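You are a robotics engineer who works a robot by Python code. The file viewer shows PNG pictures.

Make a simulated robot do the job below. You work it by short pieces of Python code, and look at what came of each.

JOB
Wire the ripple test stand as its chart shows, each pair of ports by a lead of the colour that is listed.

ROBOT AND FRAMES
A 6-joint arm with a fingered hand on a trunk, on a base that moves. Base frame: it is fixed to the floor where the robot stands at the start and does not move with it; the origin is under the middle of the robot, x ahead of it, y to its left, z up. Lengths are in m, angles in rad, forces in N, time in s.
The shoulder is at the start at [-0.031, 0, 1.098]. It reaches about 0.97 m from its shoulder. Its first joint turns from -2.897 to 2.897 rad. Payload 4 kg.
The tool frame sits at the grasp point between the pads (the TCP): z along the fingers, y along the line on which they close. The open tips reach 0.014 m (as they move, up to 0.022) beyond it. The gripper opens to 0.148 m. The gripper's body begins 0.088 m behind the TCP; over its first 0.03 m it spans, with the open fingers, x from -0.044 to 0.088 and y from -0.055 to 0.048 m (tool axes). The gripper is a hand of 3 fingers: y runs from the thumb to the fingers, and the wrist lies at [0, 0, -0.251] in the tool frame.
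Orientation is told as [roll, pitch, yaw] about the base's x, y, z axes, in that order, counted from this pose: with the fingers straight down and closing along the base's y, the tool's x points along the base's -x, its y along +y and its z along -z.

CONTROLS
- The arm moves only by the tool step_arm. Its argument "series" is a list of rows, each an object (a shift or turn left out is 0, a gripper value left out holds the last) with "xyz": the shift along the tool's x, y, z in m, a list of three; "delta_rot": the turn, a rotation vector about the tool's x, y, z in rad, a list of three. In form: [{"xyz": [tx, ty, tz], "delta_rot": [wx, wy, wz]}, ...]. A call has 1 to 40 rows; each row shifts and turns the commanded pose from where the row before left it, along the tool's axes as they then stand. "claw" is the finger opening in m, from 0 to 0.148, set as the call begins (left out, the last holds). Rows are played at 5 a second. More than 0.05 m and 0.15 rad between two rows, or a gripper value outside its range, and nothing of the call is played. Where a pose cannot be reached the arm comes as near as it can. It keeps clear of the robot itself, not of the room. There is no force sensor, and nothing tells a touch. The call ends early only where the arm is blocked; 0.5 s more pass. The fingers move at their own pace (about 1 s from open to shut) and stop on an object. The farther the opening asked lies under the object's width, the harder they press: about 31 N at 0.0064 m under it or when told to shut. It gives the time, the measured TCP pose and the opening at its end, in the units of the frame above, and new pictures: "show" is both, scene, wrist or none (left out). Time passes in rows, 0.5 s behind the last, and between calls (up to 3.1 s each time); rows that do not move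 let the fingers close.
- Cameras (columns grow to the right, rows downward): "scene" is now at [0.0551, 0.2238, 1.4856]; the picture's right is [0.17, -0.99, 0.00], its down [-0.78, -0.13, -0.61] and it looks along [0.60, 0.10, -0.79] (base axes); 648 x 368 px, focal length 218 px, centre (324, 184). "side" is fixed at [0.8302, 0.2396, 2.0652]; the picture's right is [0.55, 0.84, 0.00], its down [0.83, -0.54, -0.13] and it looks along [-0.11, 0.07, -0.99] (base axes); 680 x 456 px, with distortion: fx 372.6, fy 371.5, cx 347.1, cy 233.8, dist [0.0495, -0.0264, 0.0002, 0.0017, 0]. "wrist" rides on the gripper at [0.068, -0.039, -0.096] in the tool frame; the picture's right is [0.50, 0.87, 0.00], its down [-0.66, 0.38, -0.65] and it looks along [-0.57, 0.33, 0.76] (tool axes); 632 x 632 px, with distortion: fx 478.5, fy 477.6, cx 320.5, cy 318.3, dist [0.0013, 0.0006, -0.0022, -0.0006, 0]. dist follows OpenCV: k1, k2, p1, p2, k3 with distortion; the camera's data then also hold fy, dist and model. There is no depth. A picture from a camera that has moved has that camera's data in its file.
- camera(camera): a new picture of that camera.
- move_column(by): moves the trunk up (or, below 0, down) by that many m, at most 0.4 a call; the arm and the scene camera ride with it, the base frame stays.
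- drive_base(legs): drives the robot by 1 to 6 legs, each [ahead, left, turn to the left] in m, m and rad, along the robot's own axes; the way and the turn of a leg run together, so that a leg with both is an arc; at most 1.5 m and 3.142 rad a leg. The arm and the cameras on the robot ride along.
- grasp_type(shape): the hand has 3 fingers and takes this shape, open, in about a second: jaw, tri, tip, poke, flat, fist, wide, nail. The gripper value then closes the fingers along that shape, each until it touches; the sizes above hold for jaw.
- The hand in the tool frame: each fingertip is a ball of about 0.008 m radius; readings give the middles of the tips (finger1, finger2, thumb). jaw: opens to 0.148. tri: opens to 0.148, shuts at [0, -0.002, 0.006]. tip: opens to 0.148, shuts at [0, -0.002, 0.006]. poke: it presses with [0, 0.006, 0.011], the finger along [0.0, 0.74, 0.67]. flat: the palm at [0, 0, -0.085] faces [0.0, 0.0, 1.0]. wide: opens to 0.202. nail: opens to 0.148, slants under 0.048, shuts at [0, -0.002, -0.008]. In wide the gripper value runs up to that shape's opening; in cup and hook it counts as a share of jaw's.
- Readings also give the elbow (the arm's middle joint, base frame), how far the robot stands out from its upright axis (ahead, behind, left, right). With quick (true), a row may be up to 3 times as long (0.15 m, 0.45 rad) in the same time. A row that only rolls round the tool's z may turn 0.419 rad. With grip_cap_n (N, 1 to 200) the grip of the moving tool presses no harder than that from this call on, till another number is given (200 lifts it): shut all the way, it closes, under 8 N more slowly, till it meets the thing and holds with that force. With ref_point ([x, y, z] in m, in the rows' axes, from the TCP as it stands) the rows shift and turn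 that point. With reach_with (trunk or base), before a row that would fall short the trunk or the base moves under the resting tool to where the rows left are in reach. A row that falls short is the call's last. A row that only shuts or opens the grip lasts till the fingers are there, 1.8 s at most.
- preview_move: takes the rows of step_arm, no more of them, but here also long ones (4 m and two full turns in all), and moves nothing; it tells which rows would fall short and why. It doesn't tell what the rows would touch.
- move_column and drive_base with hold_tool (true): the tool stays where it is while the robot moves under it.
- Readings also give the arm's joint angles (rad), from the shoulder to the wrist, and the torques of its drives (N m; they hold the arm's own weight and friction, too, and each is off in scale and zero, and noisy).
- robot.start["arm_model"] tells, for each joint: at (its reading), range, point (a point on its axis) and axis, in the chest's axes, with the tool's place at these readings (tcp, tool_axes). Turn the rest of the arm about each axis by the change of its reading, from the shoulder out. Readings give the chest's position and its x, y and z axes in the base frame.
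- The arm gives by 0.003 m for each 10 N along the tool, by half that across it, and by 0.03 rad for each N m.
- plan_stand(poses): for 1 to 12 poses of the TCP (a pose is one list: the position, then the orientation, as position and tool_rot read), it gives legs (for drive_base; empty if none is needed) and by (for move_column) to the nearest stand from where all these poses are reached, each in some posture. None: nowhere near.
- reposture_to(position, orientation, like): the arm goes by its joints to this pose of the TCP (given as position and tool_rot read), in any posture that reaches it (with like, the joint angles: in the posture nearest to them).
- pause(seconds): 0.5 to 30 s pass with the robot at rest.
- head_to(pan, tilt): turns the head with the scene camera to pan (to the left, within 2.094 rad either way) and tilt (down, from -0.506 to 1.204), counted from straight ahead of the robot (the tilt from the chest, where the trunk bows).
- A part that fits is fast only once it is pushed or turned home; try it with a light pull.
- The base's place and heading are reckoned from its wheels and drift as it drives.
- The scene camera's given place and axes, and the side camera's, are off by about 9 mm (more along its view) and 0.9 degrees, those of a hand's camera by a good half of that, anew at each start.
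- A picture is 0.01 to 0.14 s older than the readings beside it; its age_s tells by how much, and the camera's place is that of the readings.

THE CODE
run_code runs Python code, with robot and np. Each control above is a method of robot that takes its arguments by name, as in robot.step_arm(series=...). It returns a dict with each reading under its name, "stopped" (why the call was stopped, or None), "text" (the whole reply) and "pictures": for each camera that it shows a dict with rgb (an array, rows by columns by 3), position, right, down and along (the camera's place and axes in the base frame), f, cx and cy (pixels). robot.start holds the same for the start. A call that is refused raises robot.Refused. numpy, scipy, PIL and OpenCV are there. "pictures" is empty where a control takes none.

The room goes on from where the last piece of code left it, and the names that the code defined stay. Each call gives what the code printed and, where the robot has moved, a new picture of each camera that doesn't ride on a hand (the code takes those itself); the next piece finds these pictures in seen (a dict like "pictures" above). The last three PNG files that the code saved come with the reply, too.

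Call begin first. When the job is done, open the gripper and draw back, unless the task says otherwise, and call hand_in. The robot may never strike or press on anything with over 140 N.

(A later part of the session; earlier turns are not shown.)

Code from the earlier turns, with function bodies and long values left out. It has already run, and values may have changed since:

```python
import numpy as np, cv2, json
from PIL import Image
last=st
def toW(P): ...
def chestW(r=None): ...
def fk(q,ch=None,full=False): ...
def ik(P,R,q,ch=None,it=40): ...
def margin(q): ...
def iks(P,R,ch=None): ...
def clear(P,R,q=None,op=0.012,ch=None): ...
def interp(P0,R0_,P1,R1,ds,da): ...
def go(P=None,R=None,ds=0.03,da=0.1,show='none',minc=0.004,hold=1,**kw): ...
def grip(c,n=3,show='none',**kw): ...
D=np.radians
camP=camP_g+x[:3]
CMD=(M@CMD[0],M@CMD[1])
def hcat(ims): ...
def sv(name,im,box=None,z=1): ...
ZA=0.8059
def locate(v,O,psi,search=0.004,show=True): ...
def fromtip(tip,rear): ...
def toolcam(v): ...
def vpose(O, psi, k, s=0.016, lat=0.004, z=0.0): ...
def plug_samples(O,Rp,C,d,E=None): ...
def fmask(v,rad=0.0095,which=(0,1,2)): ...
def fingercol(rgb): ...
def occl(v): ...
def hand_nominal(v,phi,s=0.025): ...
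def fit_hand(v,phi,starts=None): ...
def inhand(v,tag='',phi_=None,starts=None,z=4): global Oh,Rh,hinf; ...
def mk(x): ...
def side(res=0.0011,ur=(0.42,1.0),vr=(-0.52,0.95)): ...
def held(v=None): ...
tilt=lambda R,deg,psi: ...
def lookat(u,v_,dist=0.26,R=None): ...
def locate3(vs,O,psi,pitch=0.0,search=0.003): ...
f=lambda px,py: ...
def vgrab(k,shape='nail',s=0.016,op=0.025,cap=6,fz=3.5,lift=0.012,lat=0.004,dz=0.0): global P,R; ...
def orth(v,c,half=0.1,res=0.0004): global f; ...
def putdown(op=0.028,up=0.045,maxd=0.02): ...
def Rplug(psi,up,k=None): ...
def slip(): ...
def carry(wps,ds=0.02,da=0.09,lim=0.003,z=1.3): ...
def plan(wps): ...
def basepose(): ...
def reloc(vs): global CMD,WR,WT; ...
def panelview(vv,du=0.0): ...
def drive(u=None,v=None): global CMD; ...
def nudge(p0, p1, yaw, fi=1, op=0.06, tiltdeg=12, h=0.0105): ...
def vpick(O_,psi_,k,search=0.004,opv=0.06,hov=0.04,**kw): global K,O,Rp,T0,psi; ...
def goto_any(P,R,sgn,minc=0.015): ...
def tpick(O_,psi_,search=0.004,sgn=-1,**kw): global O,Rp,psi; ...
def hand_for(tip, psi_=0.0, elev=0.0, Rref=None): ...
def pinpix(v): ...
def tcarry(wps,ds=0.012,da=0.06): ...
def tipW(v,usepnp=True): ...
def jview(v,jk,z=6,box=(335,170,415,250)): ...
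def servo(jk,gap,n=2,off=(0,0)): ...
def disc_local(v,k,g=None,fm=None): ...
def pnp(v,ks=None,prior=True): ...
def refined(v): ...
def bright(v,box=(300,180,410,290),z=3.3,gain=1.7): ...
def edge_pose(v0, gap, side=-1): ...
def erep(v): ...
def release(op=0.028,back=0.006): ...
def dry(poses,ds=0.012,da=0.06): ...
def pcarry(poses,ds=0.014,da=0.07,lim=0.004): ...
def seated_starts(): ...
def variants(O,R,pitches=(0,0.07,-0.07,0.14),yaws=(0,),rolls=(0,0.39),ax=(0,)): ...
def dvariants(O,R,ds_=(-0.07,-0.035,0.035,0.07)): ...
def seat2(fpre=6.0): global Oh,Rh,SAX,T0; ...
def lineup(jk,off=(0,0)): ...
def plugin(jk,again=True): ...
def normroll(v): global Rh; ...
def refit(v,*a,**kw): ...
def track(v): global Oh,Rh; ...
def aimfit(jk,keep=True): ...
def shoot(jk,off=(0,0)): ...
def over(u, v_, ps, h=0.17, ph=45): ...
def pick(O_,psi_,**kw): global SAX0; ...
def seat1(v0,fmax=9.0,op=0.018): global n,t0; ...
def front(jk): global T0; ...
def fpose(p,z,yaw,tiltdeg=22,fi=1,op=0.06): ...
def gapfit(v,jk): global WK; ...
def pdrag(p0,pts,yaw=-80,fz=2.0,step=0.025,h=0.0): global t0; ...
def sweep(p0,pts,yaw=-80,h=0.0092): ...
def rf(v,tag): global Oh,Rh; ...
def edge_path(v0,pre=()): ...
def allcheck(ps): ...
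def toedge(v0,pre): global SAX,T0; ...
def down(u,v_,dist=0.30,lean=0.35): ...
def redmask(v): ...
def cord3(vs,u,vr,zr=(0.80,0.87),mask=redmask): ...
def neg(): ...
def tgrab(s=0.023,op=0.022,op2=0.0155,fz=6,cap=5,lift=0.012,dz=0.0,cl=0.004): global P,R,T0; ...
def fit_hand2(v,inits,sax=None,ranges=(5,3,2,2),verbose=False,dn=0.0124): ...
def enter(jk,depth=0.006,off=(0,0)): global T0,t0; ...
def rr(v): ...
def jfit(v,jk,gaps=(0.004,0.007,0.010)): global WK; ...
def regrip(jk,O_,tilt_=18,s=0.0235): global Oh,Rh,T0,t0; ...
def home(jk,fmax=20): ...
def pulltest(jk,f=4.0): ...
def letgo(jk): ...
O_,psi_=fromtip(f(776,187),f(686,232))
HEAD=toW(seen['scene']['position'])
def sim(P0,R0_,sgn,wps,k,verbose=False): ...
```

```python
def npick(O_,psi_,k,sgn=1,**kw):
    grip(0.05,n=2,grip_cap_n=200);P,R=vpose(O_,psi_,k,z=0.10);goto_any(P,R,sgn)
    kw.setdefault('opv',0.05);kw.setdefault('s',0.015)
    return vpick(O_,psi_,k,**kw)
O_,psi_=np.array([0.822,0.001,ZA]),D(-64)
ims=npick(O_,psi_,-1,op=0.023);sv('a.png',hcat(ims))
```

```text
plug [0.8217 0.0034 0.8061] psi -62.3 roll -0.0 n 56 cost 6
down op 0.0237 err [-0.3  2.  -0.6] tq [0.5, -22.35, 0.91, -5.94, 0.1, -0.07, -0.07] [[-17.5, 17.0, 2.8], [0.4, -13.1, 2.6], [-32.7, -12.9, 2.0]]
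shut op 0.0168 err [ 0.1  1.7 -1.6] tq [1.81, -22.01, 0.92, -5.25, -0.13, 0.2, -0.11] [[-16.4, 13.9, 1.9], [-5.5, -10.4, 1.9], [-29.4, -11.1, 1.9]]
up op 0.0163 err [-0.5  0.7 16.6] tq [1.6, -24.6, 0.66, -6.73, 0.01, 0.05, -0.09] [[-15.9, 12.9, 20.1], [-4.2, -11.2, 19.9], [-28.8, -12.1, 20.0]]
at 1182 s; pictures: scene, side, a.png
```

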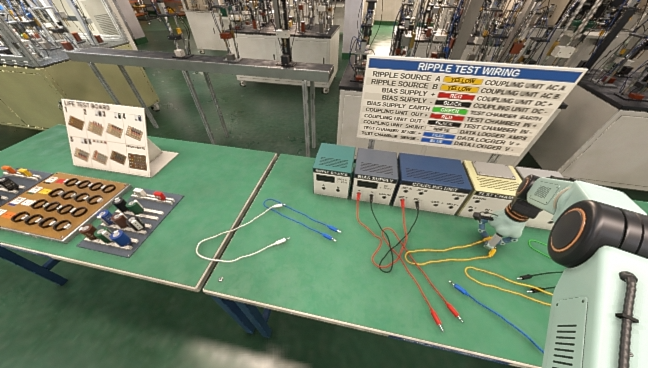

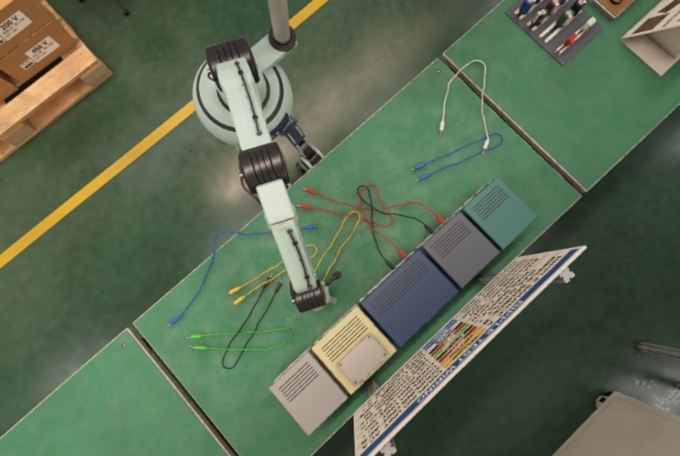

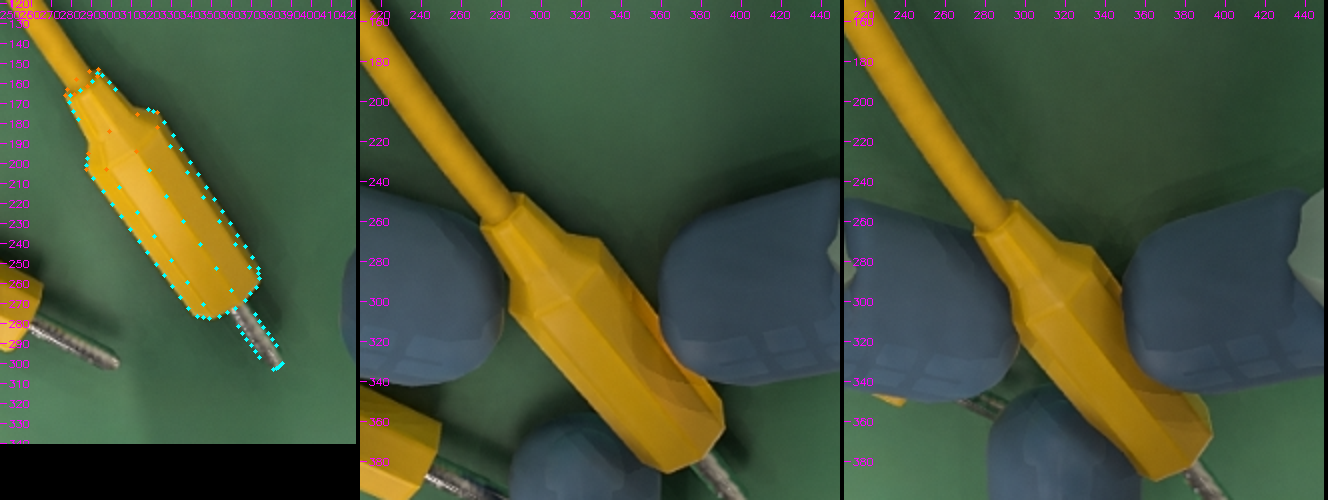

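```python
ims=carry([([0.78,0.10,0.95],-65,0),([0.70,0.22,1.10],-20,28),([0.66,0.26,1.28],25,55)])
sv('a.png',hcat(ims));sv('b.png',robot.camera(camera='scene')['pictures']['scene'],box=(300,60,620,368),z=3)
```

```text
[0.78 0.1  0.95] slip 0.5 op 0.0164 q [0.32 0.63 1.31 0.06 1.06 0.28]
[0.7  0.22 1.1 ] slip 0.5 op 0.0166 q [ 0.06 -0.06  2.02 -0.24  0.57 -0.06]
[0.66 0.26 1.28] slip 0.5 op 0.0156 q [ 0.46 -0.37  2.05  1.05  0.9  -1.9 ]
at 1190 s; pictures: scene, side, a.png, b.png
```

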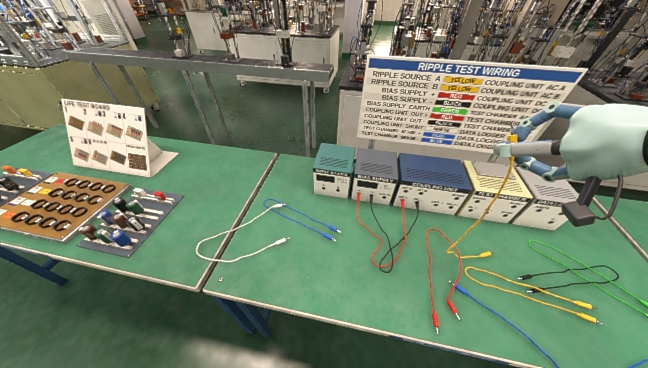

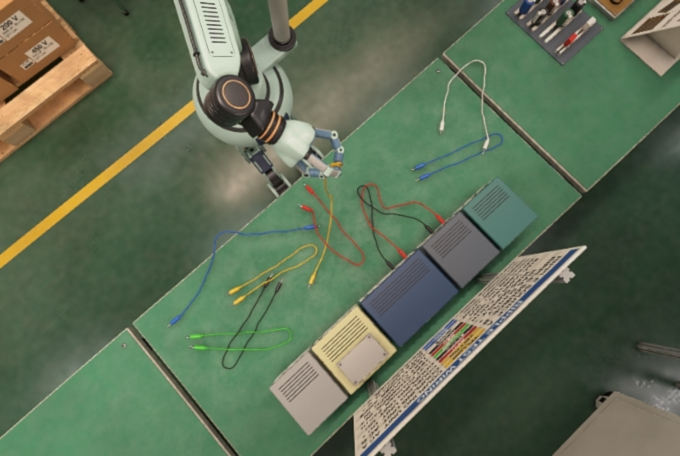

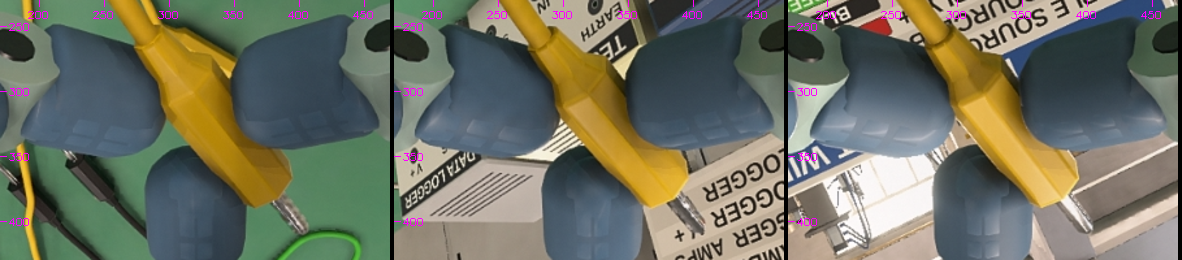

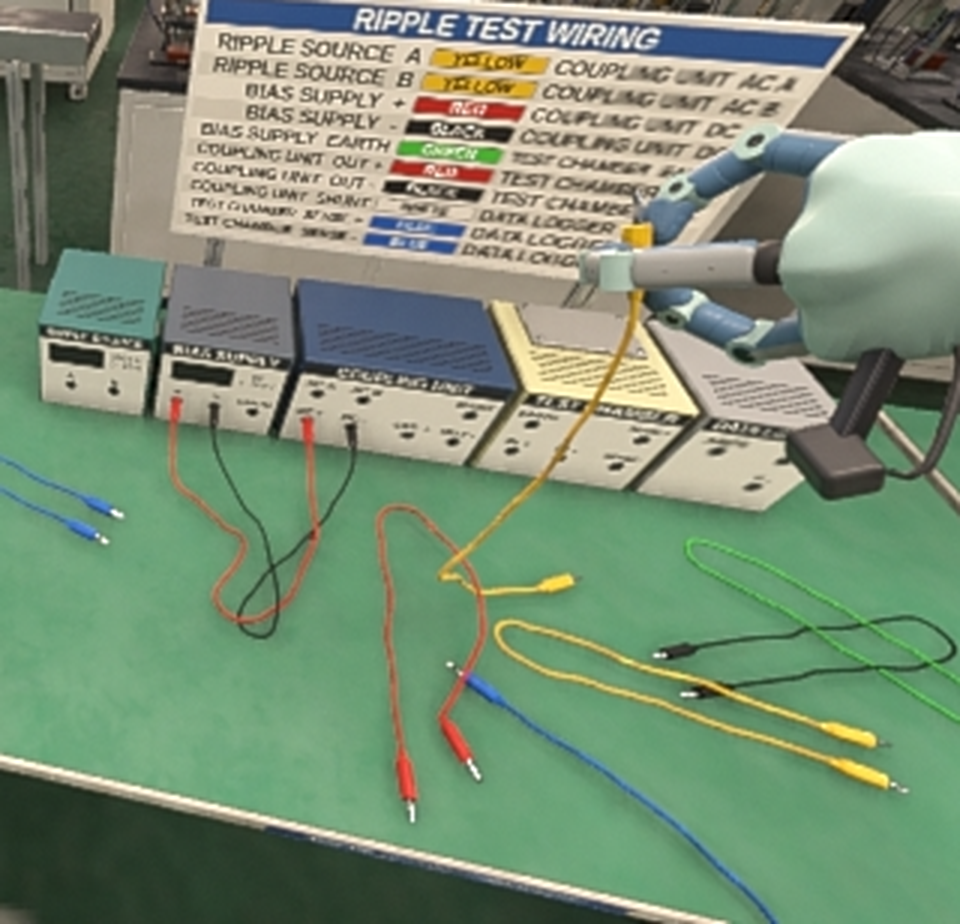

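```python
def sc(box=(300,60,620,368),z=2.5):
    I=Image.fromarray(robot.camera(camera='scene')['pictures']['scene']['rgb'].astype(np.uint8)).crop(box);return np.array(I.resize((int(I.width*z),int(I.height*z)),Image.LANCZOS))
carry([([0.66,0.25,1.40],30,55)]);a=sc()
carry([([0.65,0.26,1.54],30,55)]);b=sc()
sv('b.png',hcat([a,b]));sv('c.png',side())
```

```text
[0.66 0.25 1.4 ] slip 0.5 op 0.0156 q [ 0.58 -0.31  1.66  0.96  1.24 -1.71]
[0.65 0.26 1.54] slip 1.9 op 0.0157 q [ 0.61 -0.18  1.08  0.9   1.53 -1.37]
at 1196 s; pictures: scene, side, b.png, c.png
```

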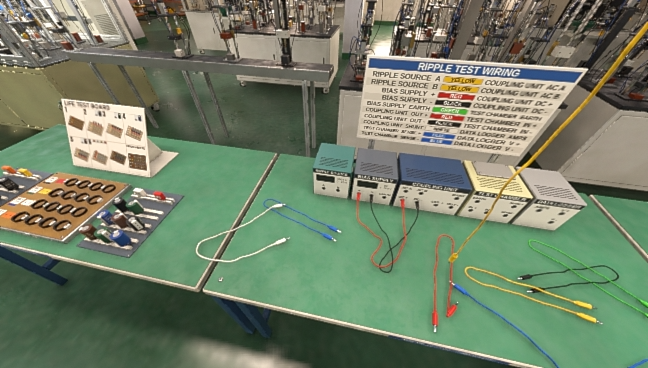

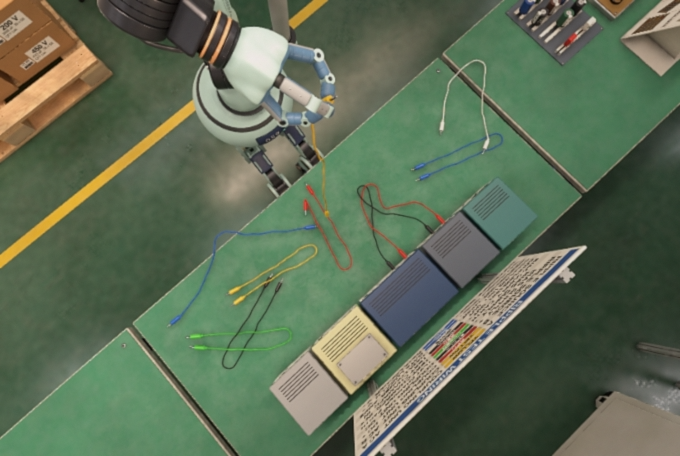

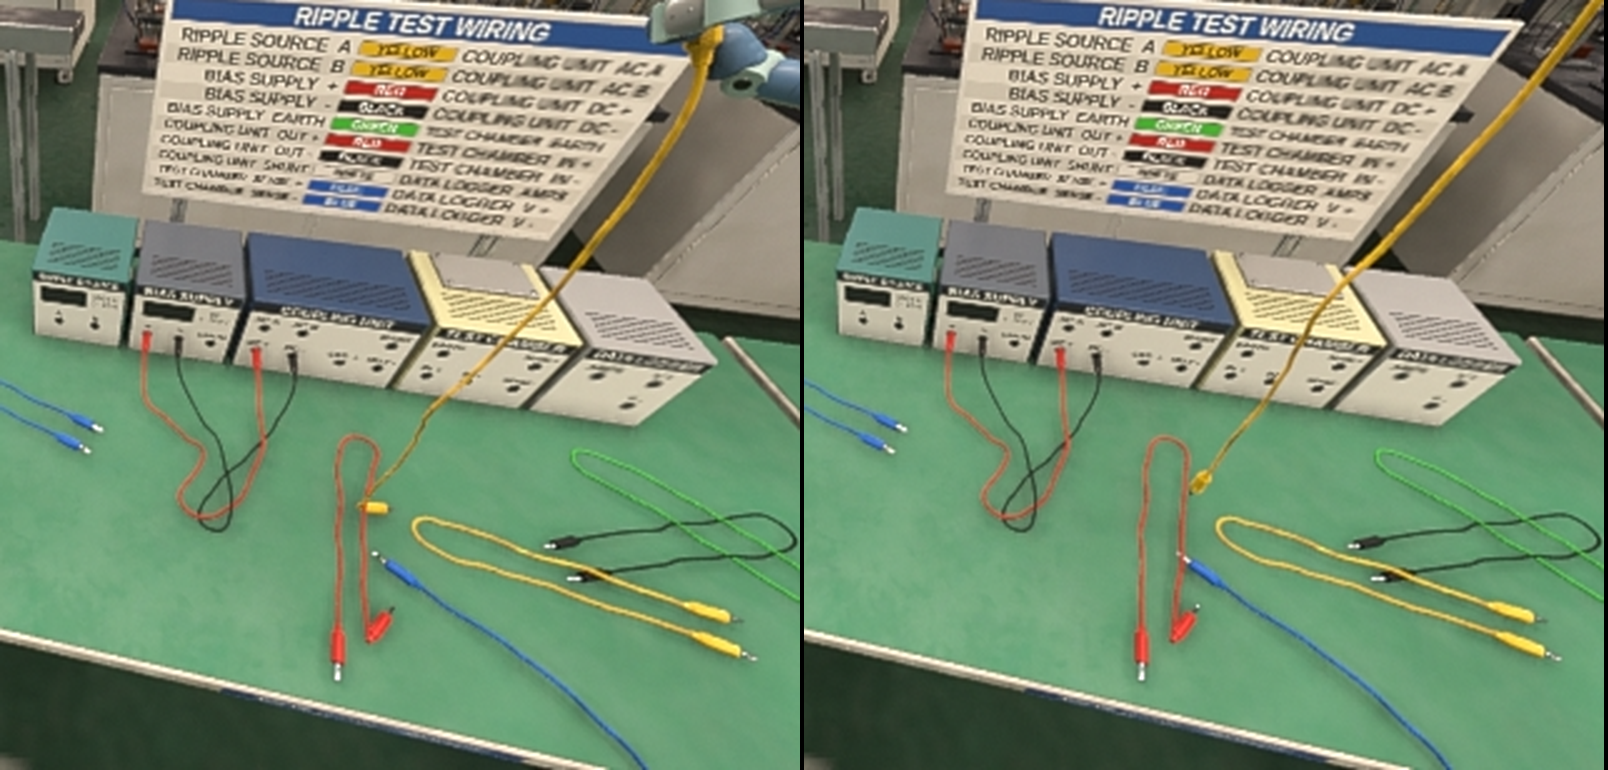

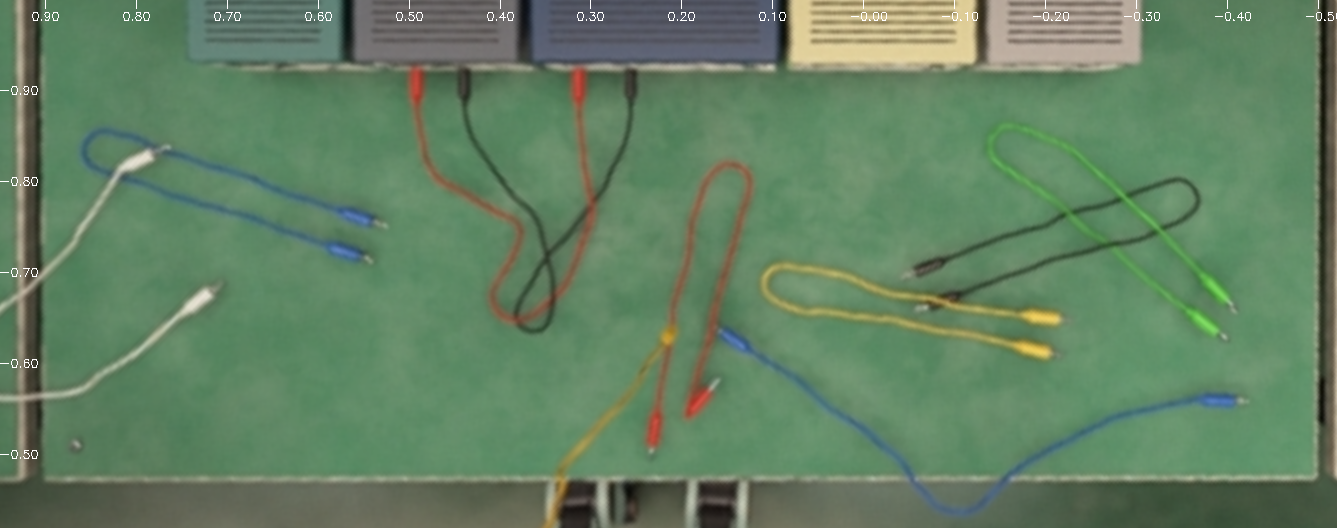

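```python
T0=np.array(last['fingertips'])
carry([([0.57,0.43,1.53],45,55),([0.56,0.45,1.45],45,55),([0.555,0.50,1.39],45,50)]);a=sc((120,100,480,368))
carry([([0.58,0.64,1.13],60,18),([0.54,0.77,0.90],75,0)]);b=sc((120,100,480,368))
sv('b.png',hcat([a,b]));sv('c.png',side())
```

```text
[0.57 0.43 1.53] slip 2.1 op 0.0162 q [-0.02 -0.41  1.31  0.62  1.34 -1.19]
[0.56 0.45 1.45] slip 2.1 op 0.0162 q [-0.17 -0.54  1.68  0.55  1.07 -1.22]
[0.56 0.5  1.39] slip 2.1 op 0.0162 q [-0.52 -0.52  1.8   0.2   0.88 -0.88]
[0.58 0.64 1.13] slip 2.1 op 0.0157 q [-0.77  0.09  1.74 -0.02  0.9  -0.81]
[0.54 0.77 0.9 ] slip 2.1 op 0.0157 q [-0.98  0.71  1.42 -0.16  0.92 -0.76]
at 1212 s; pictures: scene, side, b.png, c.png
```

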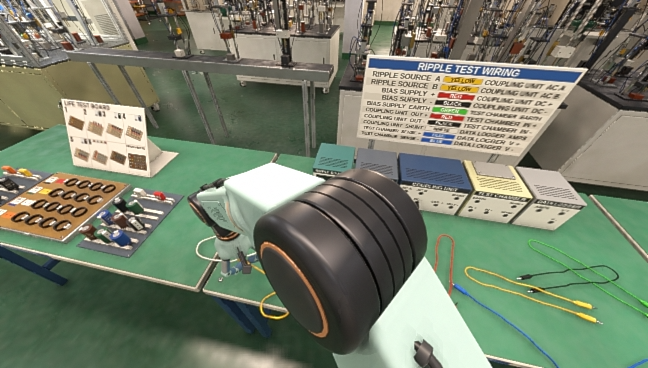

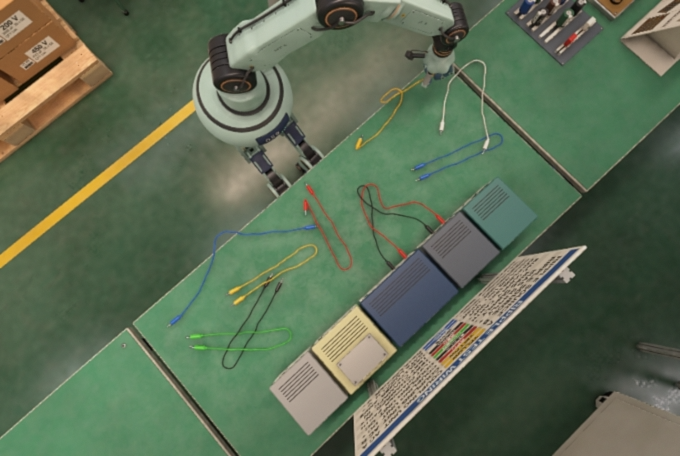

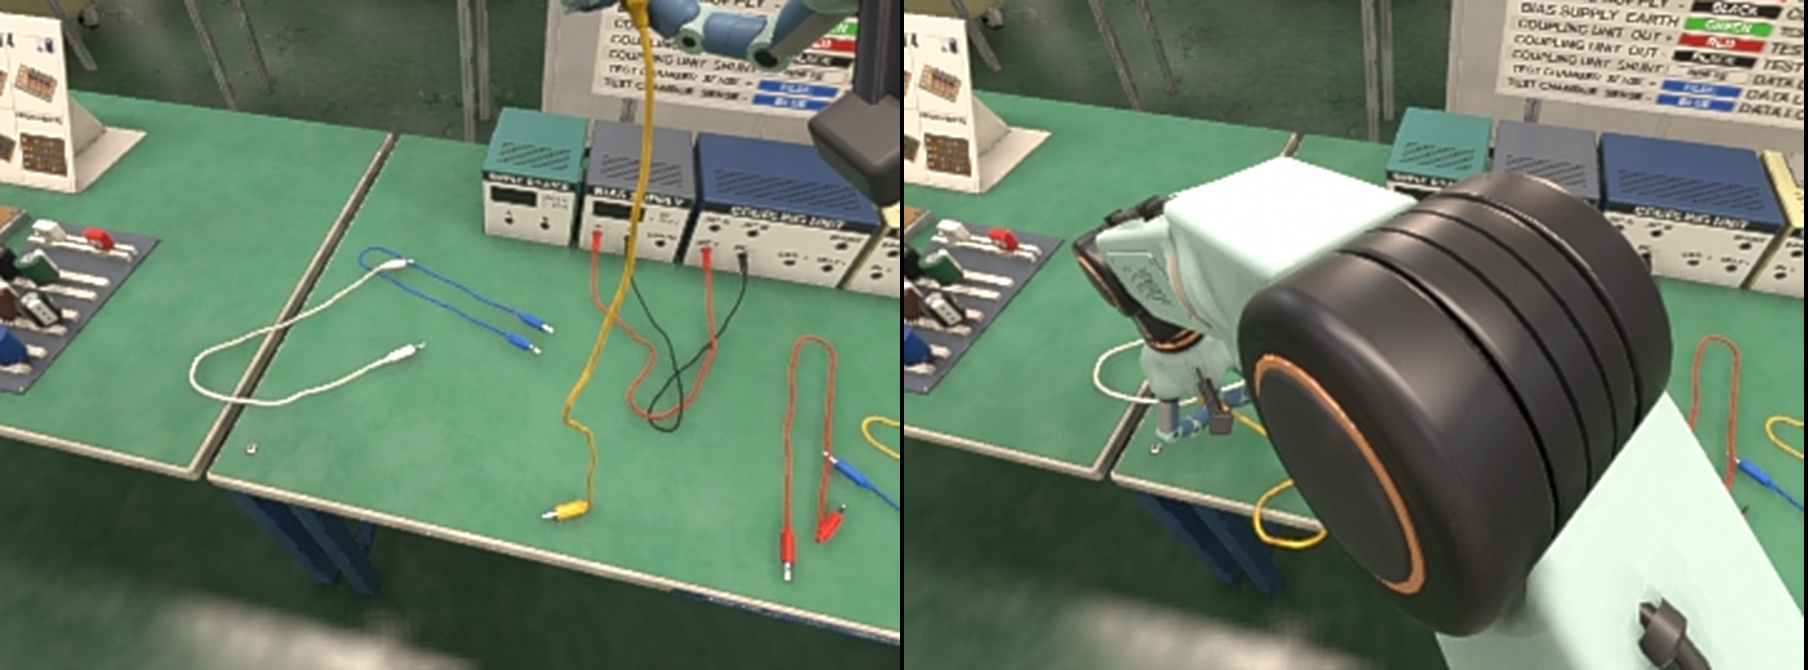

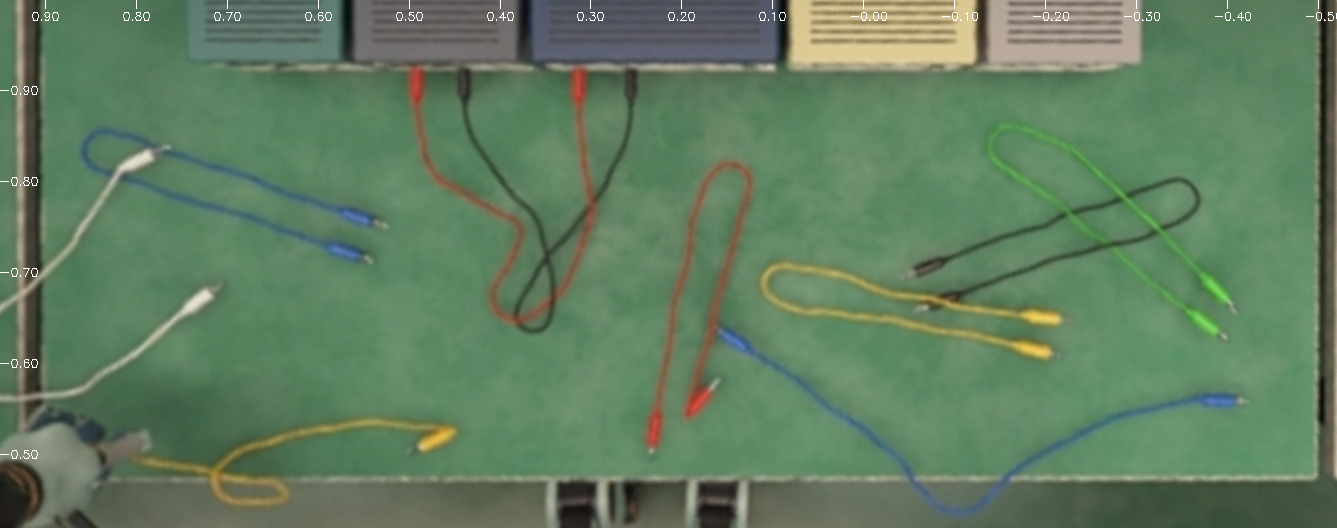

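```python
carry([([0.65,0.76,0.90],45,0),([0.60,0.735,0.84],30,0),([0.585,0.735,0.812],25,0)])
v=putdown();go(CMD[0]+[0.02,-0.05,0.12]);grip(0.08,n=2);v3=down(0.66,0.10,0.36,0.2)
sv('b.png',orth(v3,(0.68,0.08),0.22,0.0005));sv('c.png',side())
```

```text
[0.65 0.76 0.9 ] slip 1.5 op 0.016 q [-0.83  0.87  1.08 -0.13  1.09 -0.43]
[0.6  0.74 0.84] slip 1.5 op 0.0154 q [-0.85  0.82  1.38 -0.16  0.84 -0.1 ]
[0.58 0.74 0.81] slip 1.5 op 0.0154 q [-0.86  0.85  1.42 -0.17  0.77  0.03]
at 1232 s; pictures: scene, side, b.png, c.png
```

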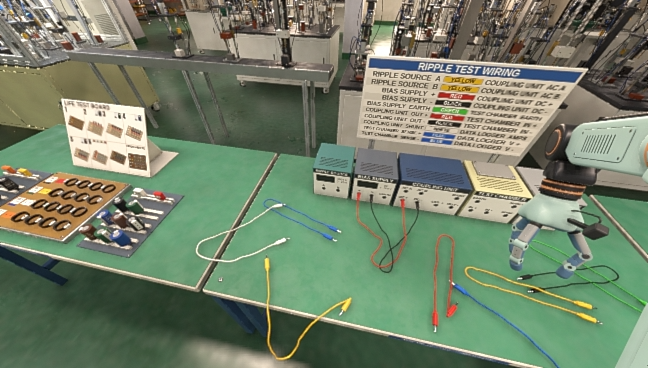

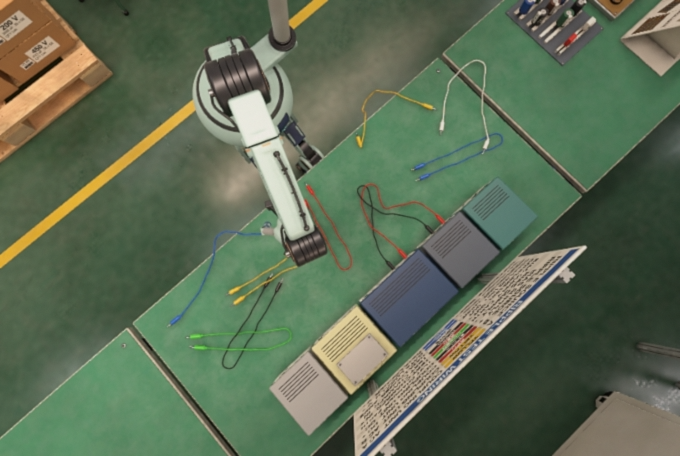

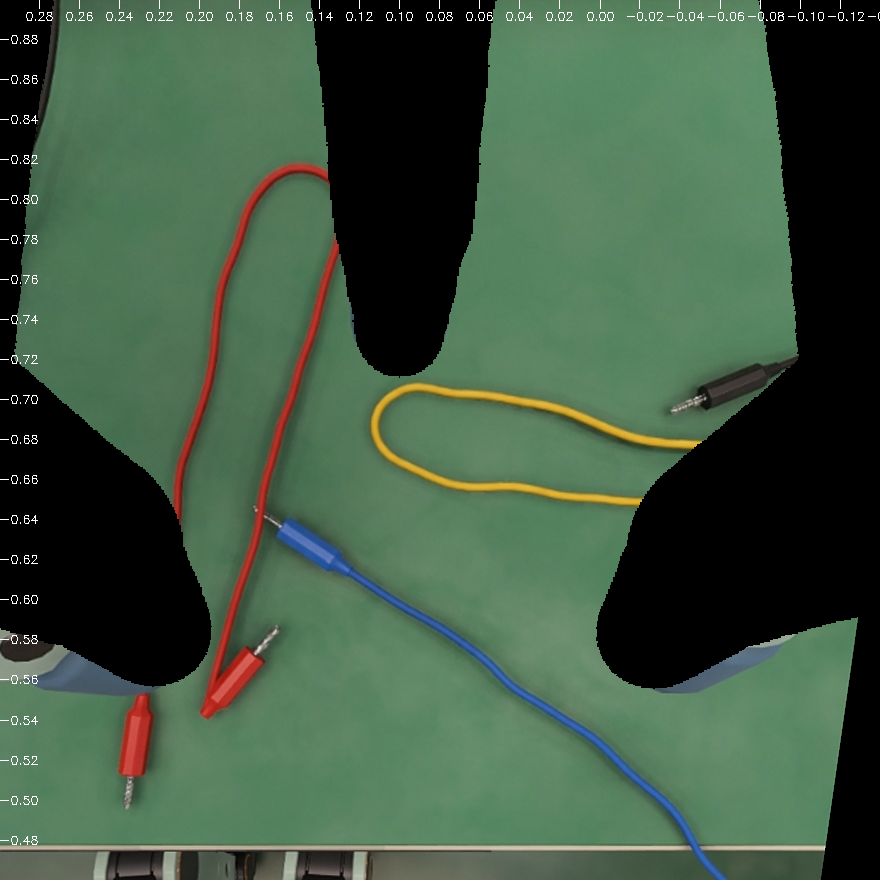

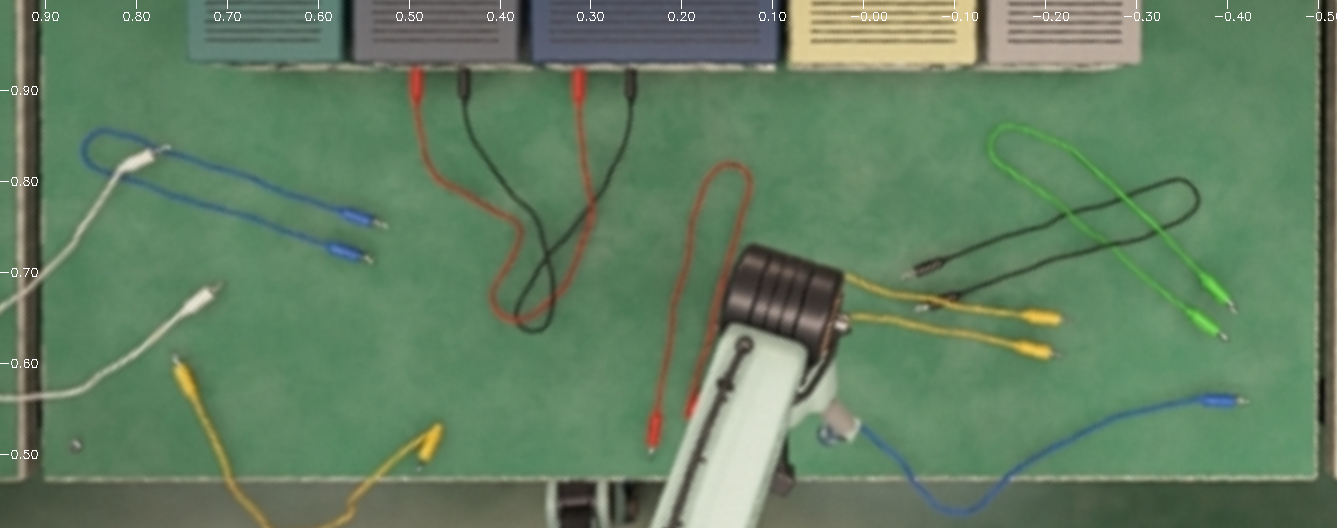

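```python
v3=down(0.58,0.66,0.30,0.1);sv('b.png',orth(v3,(0.58,0.64),0.2,0.0005))
O_,psi_=np.array([0.595,0.749,ZA]),D(22)
wY=lambda h1,h2,upm:[([0.62,0.68,0.98],25,0),([0.62,0.54,1.22],h1,upm*0.6),([0.61,0.40,1.53],h1,upm),([0.59,0.30,1.52],h1,upm),([0.58,0.31,1.46],h1,upm),([0.57,0.45,1.37],h2,upm),([0.56,0.60,1.20],h2,upm/2),([0.66,0.55,1.04],20,10),([0.78,0.54,0.90],10,0),([0.83,0.545,0.812],5,0)]
for k in (0,-1,-2,1):
  for h1,h2 in [(30,45),(45,45)]:
    P0,R0_=vpose(O_,psi_,k,z=0.02);print(k,h1,h2,sim(P0,R0_,1,wY(h1,h2,55),k))
```

```text
0 30 45 {'m': 0.44, 'sing': 0.77, 'head': 0.14, 'dq': 0.19, 'cl': 0.042}
0 45 45 {'m': 0.2, 'sing': 0.77, 'head': 0.14, 'dq': 0.16, 'cl': 0.042}
-1 30 45 {'m': 0.51, 'sing': 0.77, 'head': 0.14, 'dq': 0.19, 'cl': 0.04}
-1 45 45 {'m': 0.29, 'sing': 0.77, 'head': 0.14, 'dq': 0.16, 'cl': 0.04}
-2 30 45 {'m': 0.51, 'sing': 0.77, 'head': 0.14, 'dq': 0.19, 'cl': 0.042}
-2 45 45 {'m': 0.29, 'sing': 0.77, 'head': 0.14, 'dq': 0.16, 'cl': 0.042}
1 30 45 {'m': -0.61, 'sing': 0.77, 'head': 0.14, 'dq': 0.19, 'cl': 0.04}
1 45 45 {'m': -0.85, 'sing': 0.77, 'head': 0.14, 'dq': 0.16, 'cl': 0.04}
at 1236 s; pictures: scene, side, b.png
```

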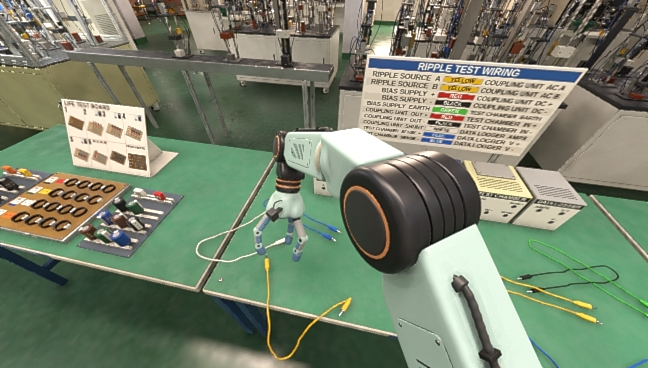

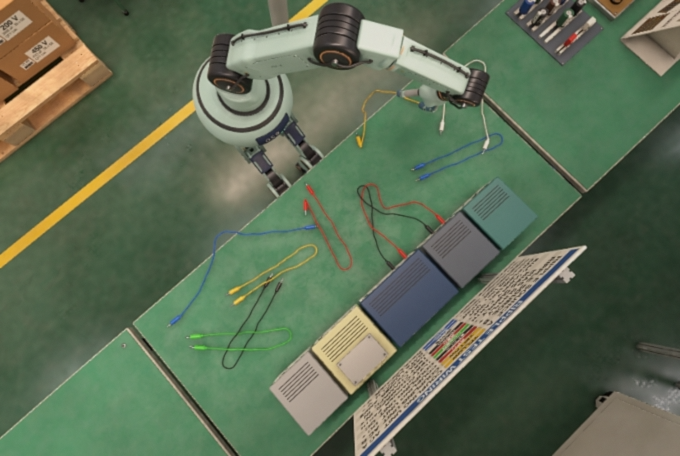

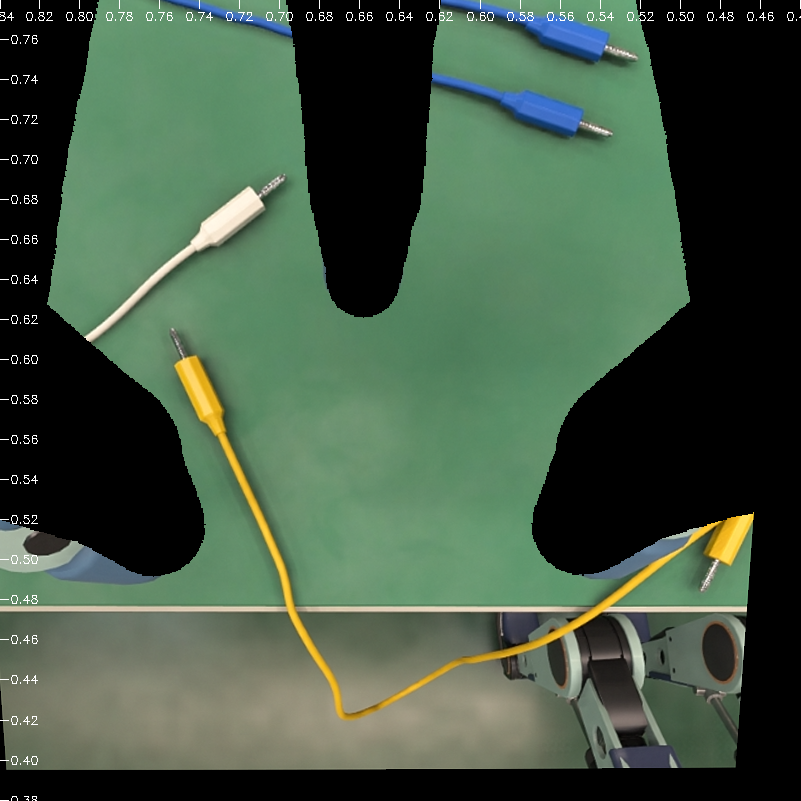

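```python
O_,psi_,Rp_=locate(v3,*fromtip(f(172,328),f(221,433)))
ims=npick(O_,psi_,-1);sv('a.png',hcat(ims));w=wY(30,45,55)
assert last['opening']>0.014
carry(w[:3]);a=sc((120,100,480,368));carry(w[3:5]);b=sc((200,100,560,368));sv('b.png',hcat([a,b]));sv('c.png',side())
```

```text
plug [0.5996 0.7473 0.8057] psi 25.3 roll 7.0 n 58 cost 10
plug [0.6004 0.7473 0.8064] psi 25.4 roll 1.0 n 54 cost 7
down op 0.0257 err [-1.1 -0.2 -1.2] tq [-2.5, -20.1, 0.83, -4.86, -0.1, 0.01, -0.1] [[-16.4, 17.4, 1.2], [1.0, -15.2, 0.5], [-33.9, -14.3, 1.3]]
shut op 0.0168 err [-1.2 -0.1 -1.4] tq [-2.59, -20.9, 0.94, -4.95, -0.14, 0.08, -0.13] [[-16.4, 12.9, 1.7], [-4.8, -11.4, 2.6], [-29.3, -11.4, 2.0]]
up op 0.0154 err [-1.4 -0.9 18.2] tq [-3.17, -22.89, 1.22, -5.73, -0.08, 0.06, -0.13] [[-17.0, 12.3, 21.3], [-5.4, -11.7, 21.2], [-29.9, -12.0, 21.5]]
[0.62 0.68 0.98] slip 0.8 op 0.0154 q [-0.78  0.55  1.43 -0.12  1.05 -0.12]
[0.62 0.54 1.22] slip 1.6 op 0.0153 q [-0.65 -0.19  1.87 -0.21  0.78 -0.32]
[0.61 0.4  1.53] slip 1.8 op 0.0153 q [-0.1  -0.39  1.3   0.36  1.19 -0.93]
[0.59 0.3  1.52] slip 1.0 op 0.0154 q [ 0.62 -0.4   1.35  0.92  1.5  -1.42]
[0.58 0.31 1.46] slip 1.4 op 0.0157 q [ 0.56 -0.51  1.63  0.9   1.36 -1.52]
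at 1264 s; pictures: scene, side, a.png, b.png, c.png
```

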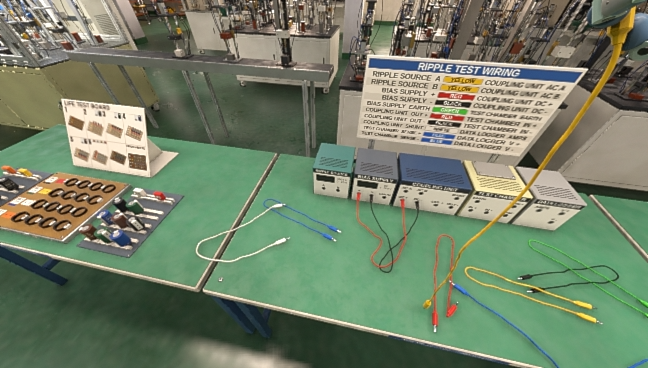

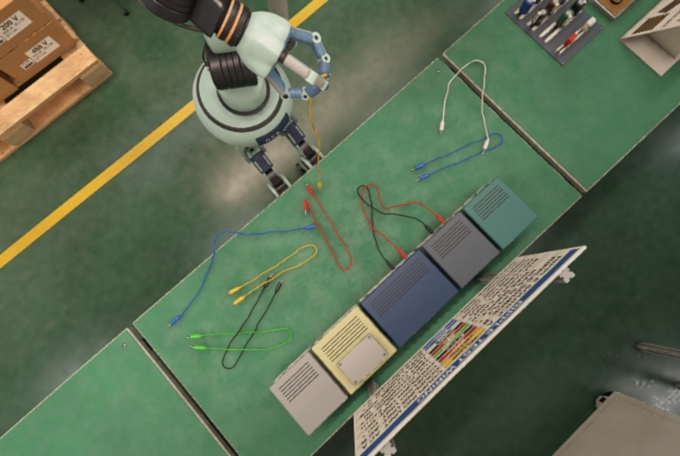

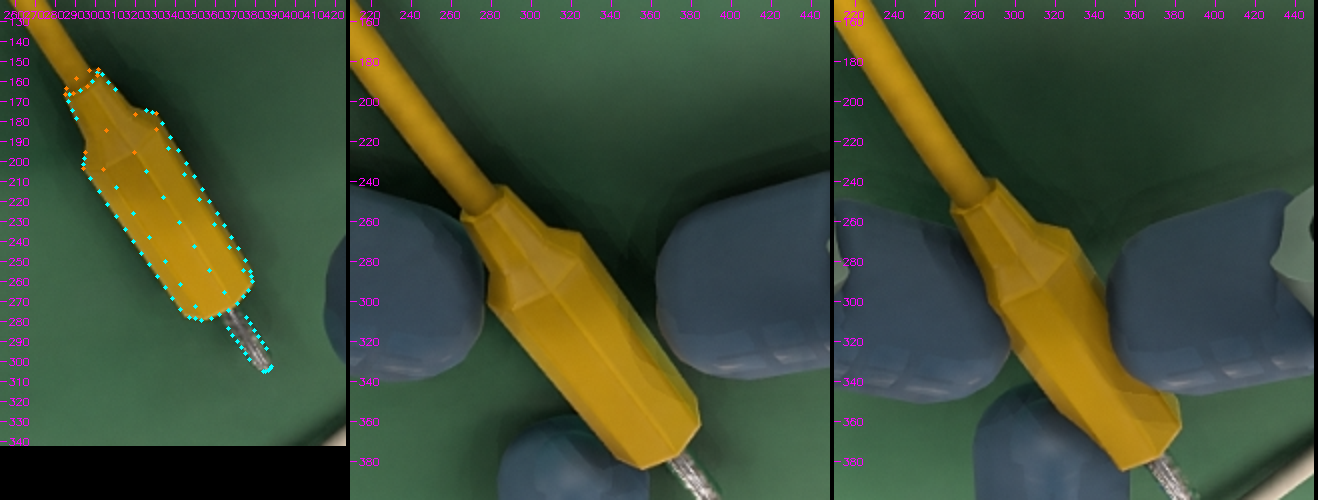

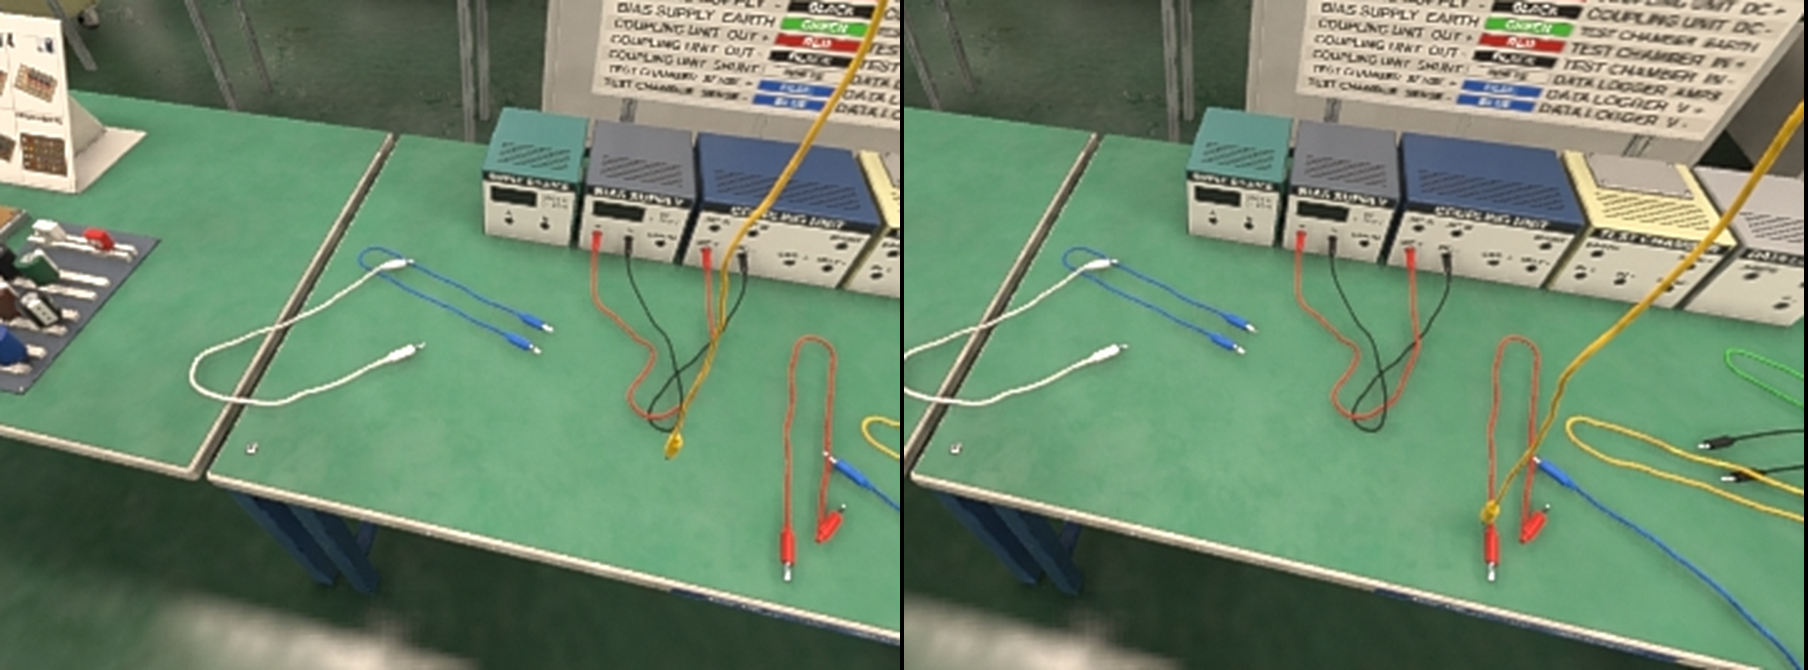

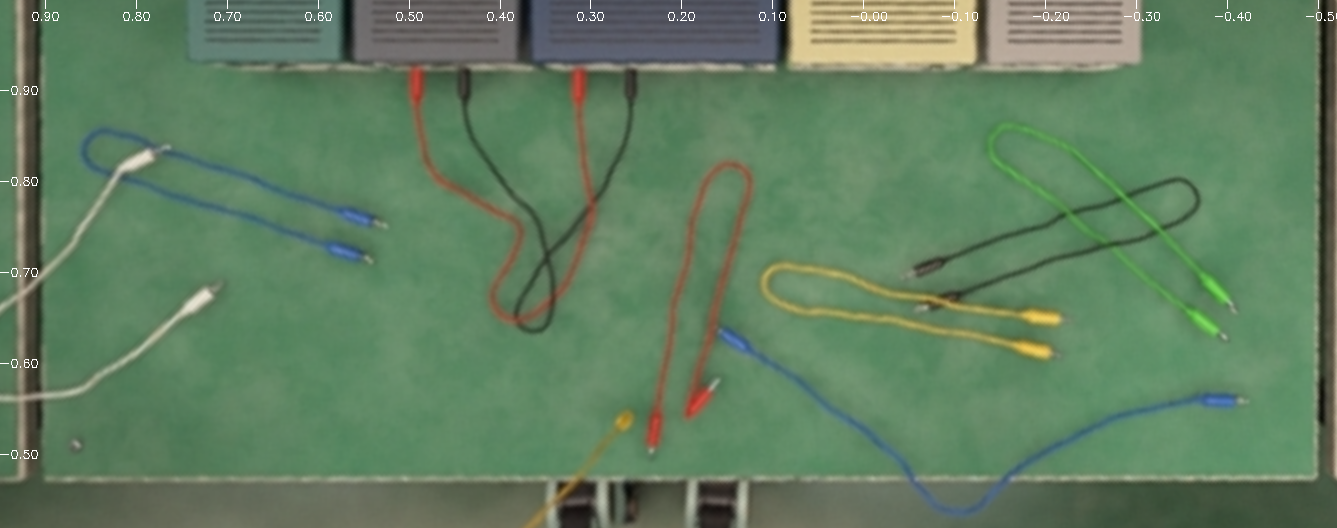

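```python
T0=np.array(last['fingertips'])
w=[([0.62,0.42,1.43],40,55),([0.62,0.54,1.35],45,50),([0.61,0.68,1.19],45,25),([0.68,0.61,1.04],20,10),([0.78,0.55,0.90],10,0),([0.83,0.545,0.812],5,0)]
plan(w);carry(w[:2]);a=sc((200,100,560,368));carry(w[2:]);v=putdown();go(CMD[0]+[-0.10,-0.1,0.1]);sv('b.png',a);sv('c.png',side())
```

```text
[0.62, 0.42, 1.43] {'ok': True, 'margin': 0.713, 'dq': 0.109, 'q': array([-0.04, -0.44,  1.66,  0.62,  1.02, -1.3 ]), 'sing': 1.02, 'table': 0.6049, 'box': 0.5445, 'chart': 0.4702}
[0.62, 0.54, 1.35] {'ok': True, 'margin': 0.713, 'dq': 0.109, 'q': array([-0.52, -0.34,  1.77,  0.23,  0.74, -0.93]), 'sing': 0.74, 'table': 0.529, 'box': 0.4795, 'chart': 0.4701}
[0.61, 0.68, 1.19] {'ok': True, 'margin': 0.713, 'dq': 0.109, 'q': array([-0.85,  0.12,  1.57, -0.17,  0.92, -0.41]), 'sing': 0.74, 'table': 0.3715, 'box': 0.3727, 'chart': 0.4657}
[0.68, 0.61, 1.04] {'ok': True, 'margin': 0.713, 'dq': 0.109, 'q': array([-0.66,  0.38,  1.54, -0.18,  0.94, -0.13]), 'sing': 0.74, 'table': 0.2241, 'box': 0.2337, 'chart': 0.3862}
[0.78, 0.55, 0.9] {'ok': True, 'margin': 0.713, 'dq': 0.109, 'q': array([-0.44,  0.78,  1.18, -0.08,  1.04, -0.22]), 'sing': 0.74, 'table': 0.0861, 'box': 0.0905, 'chart': 0.2668}
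[0.83, 0.545, 0.812] {'ok': True, 'margin': 0.713, 'dq': 0.109, 'q': array([-0.4 ,  1.06,  0.89, -0.07,  1.06, -0.18]), 'sing': 0.74, 'table': -0.0019, 'box': 0.0418, 'chart': 0.2168}
[0.62 0.42 1.43] slip 2.0 op 0.0157 q [-0.02 -0.44  1.66  0.64  1.03 -1.32]
[0.62 0.54 1.35] slip 2.0 op 0.0154 q [-0.51 -0.34  1.77  0.24  0.74 -0.94]
[0.61 0.68 1.19] slip 0.5 op 0.0153 q [-0.84  0.11  1.57 -0.16  0.92 -0.42]
[0.68 0.61 1.04] slip 1.1 op 0.0159 q [-0.65  0.38  1.53 -0.18  0.95 -0.13]
[0.78 0.55 0.9 ] slip 0.5 op 0.0159 q [-0.44  0.78  1.17 -0.07  1.04 -0.22]
[0.83 0.55 0.81] slip 0.5 op 0.0159 q [-0.39  1.06  0.87 -0.07  1.07 -0.18]
at 1291 s; pictures: scene, side, b.png, c.png
```

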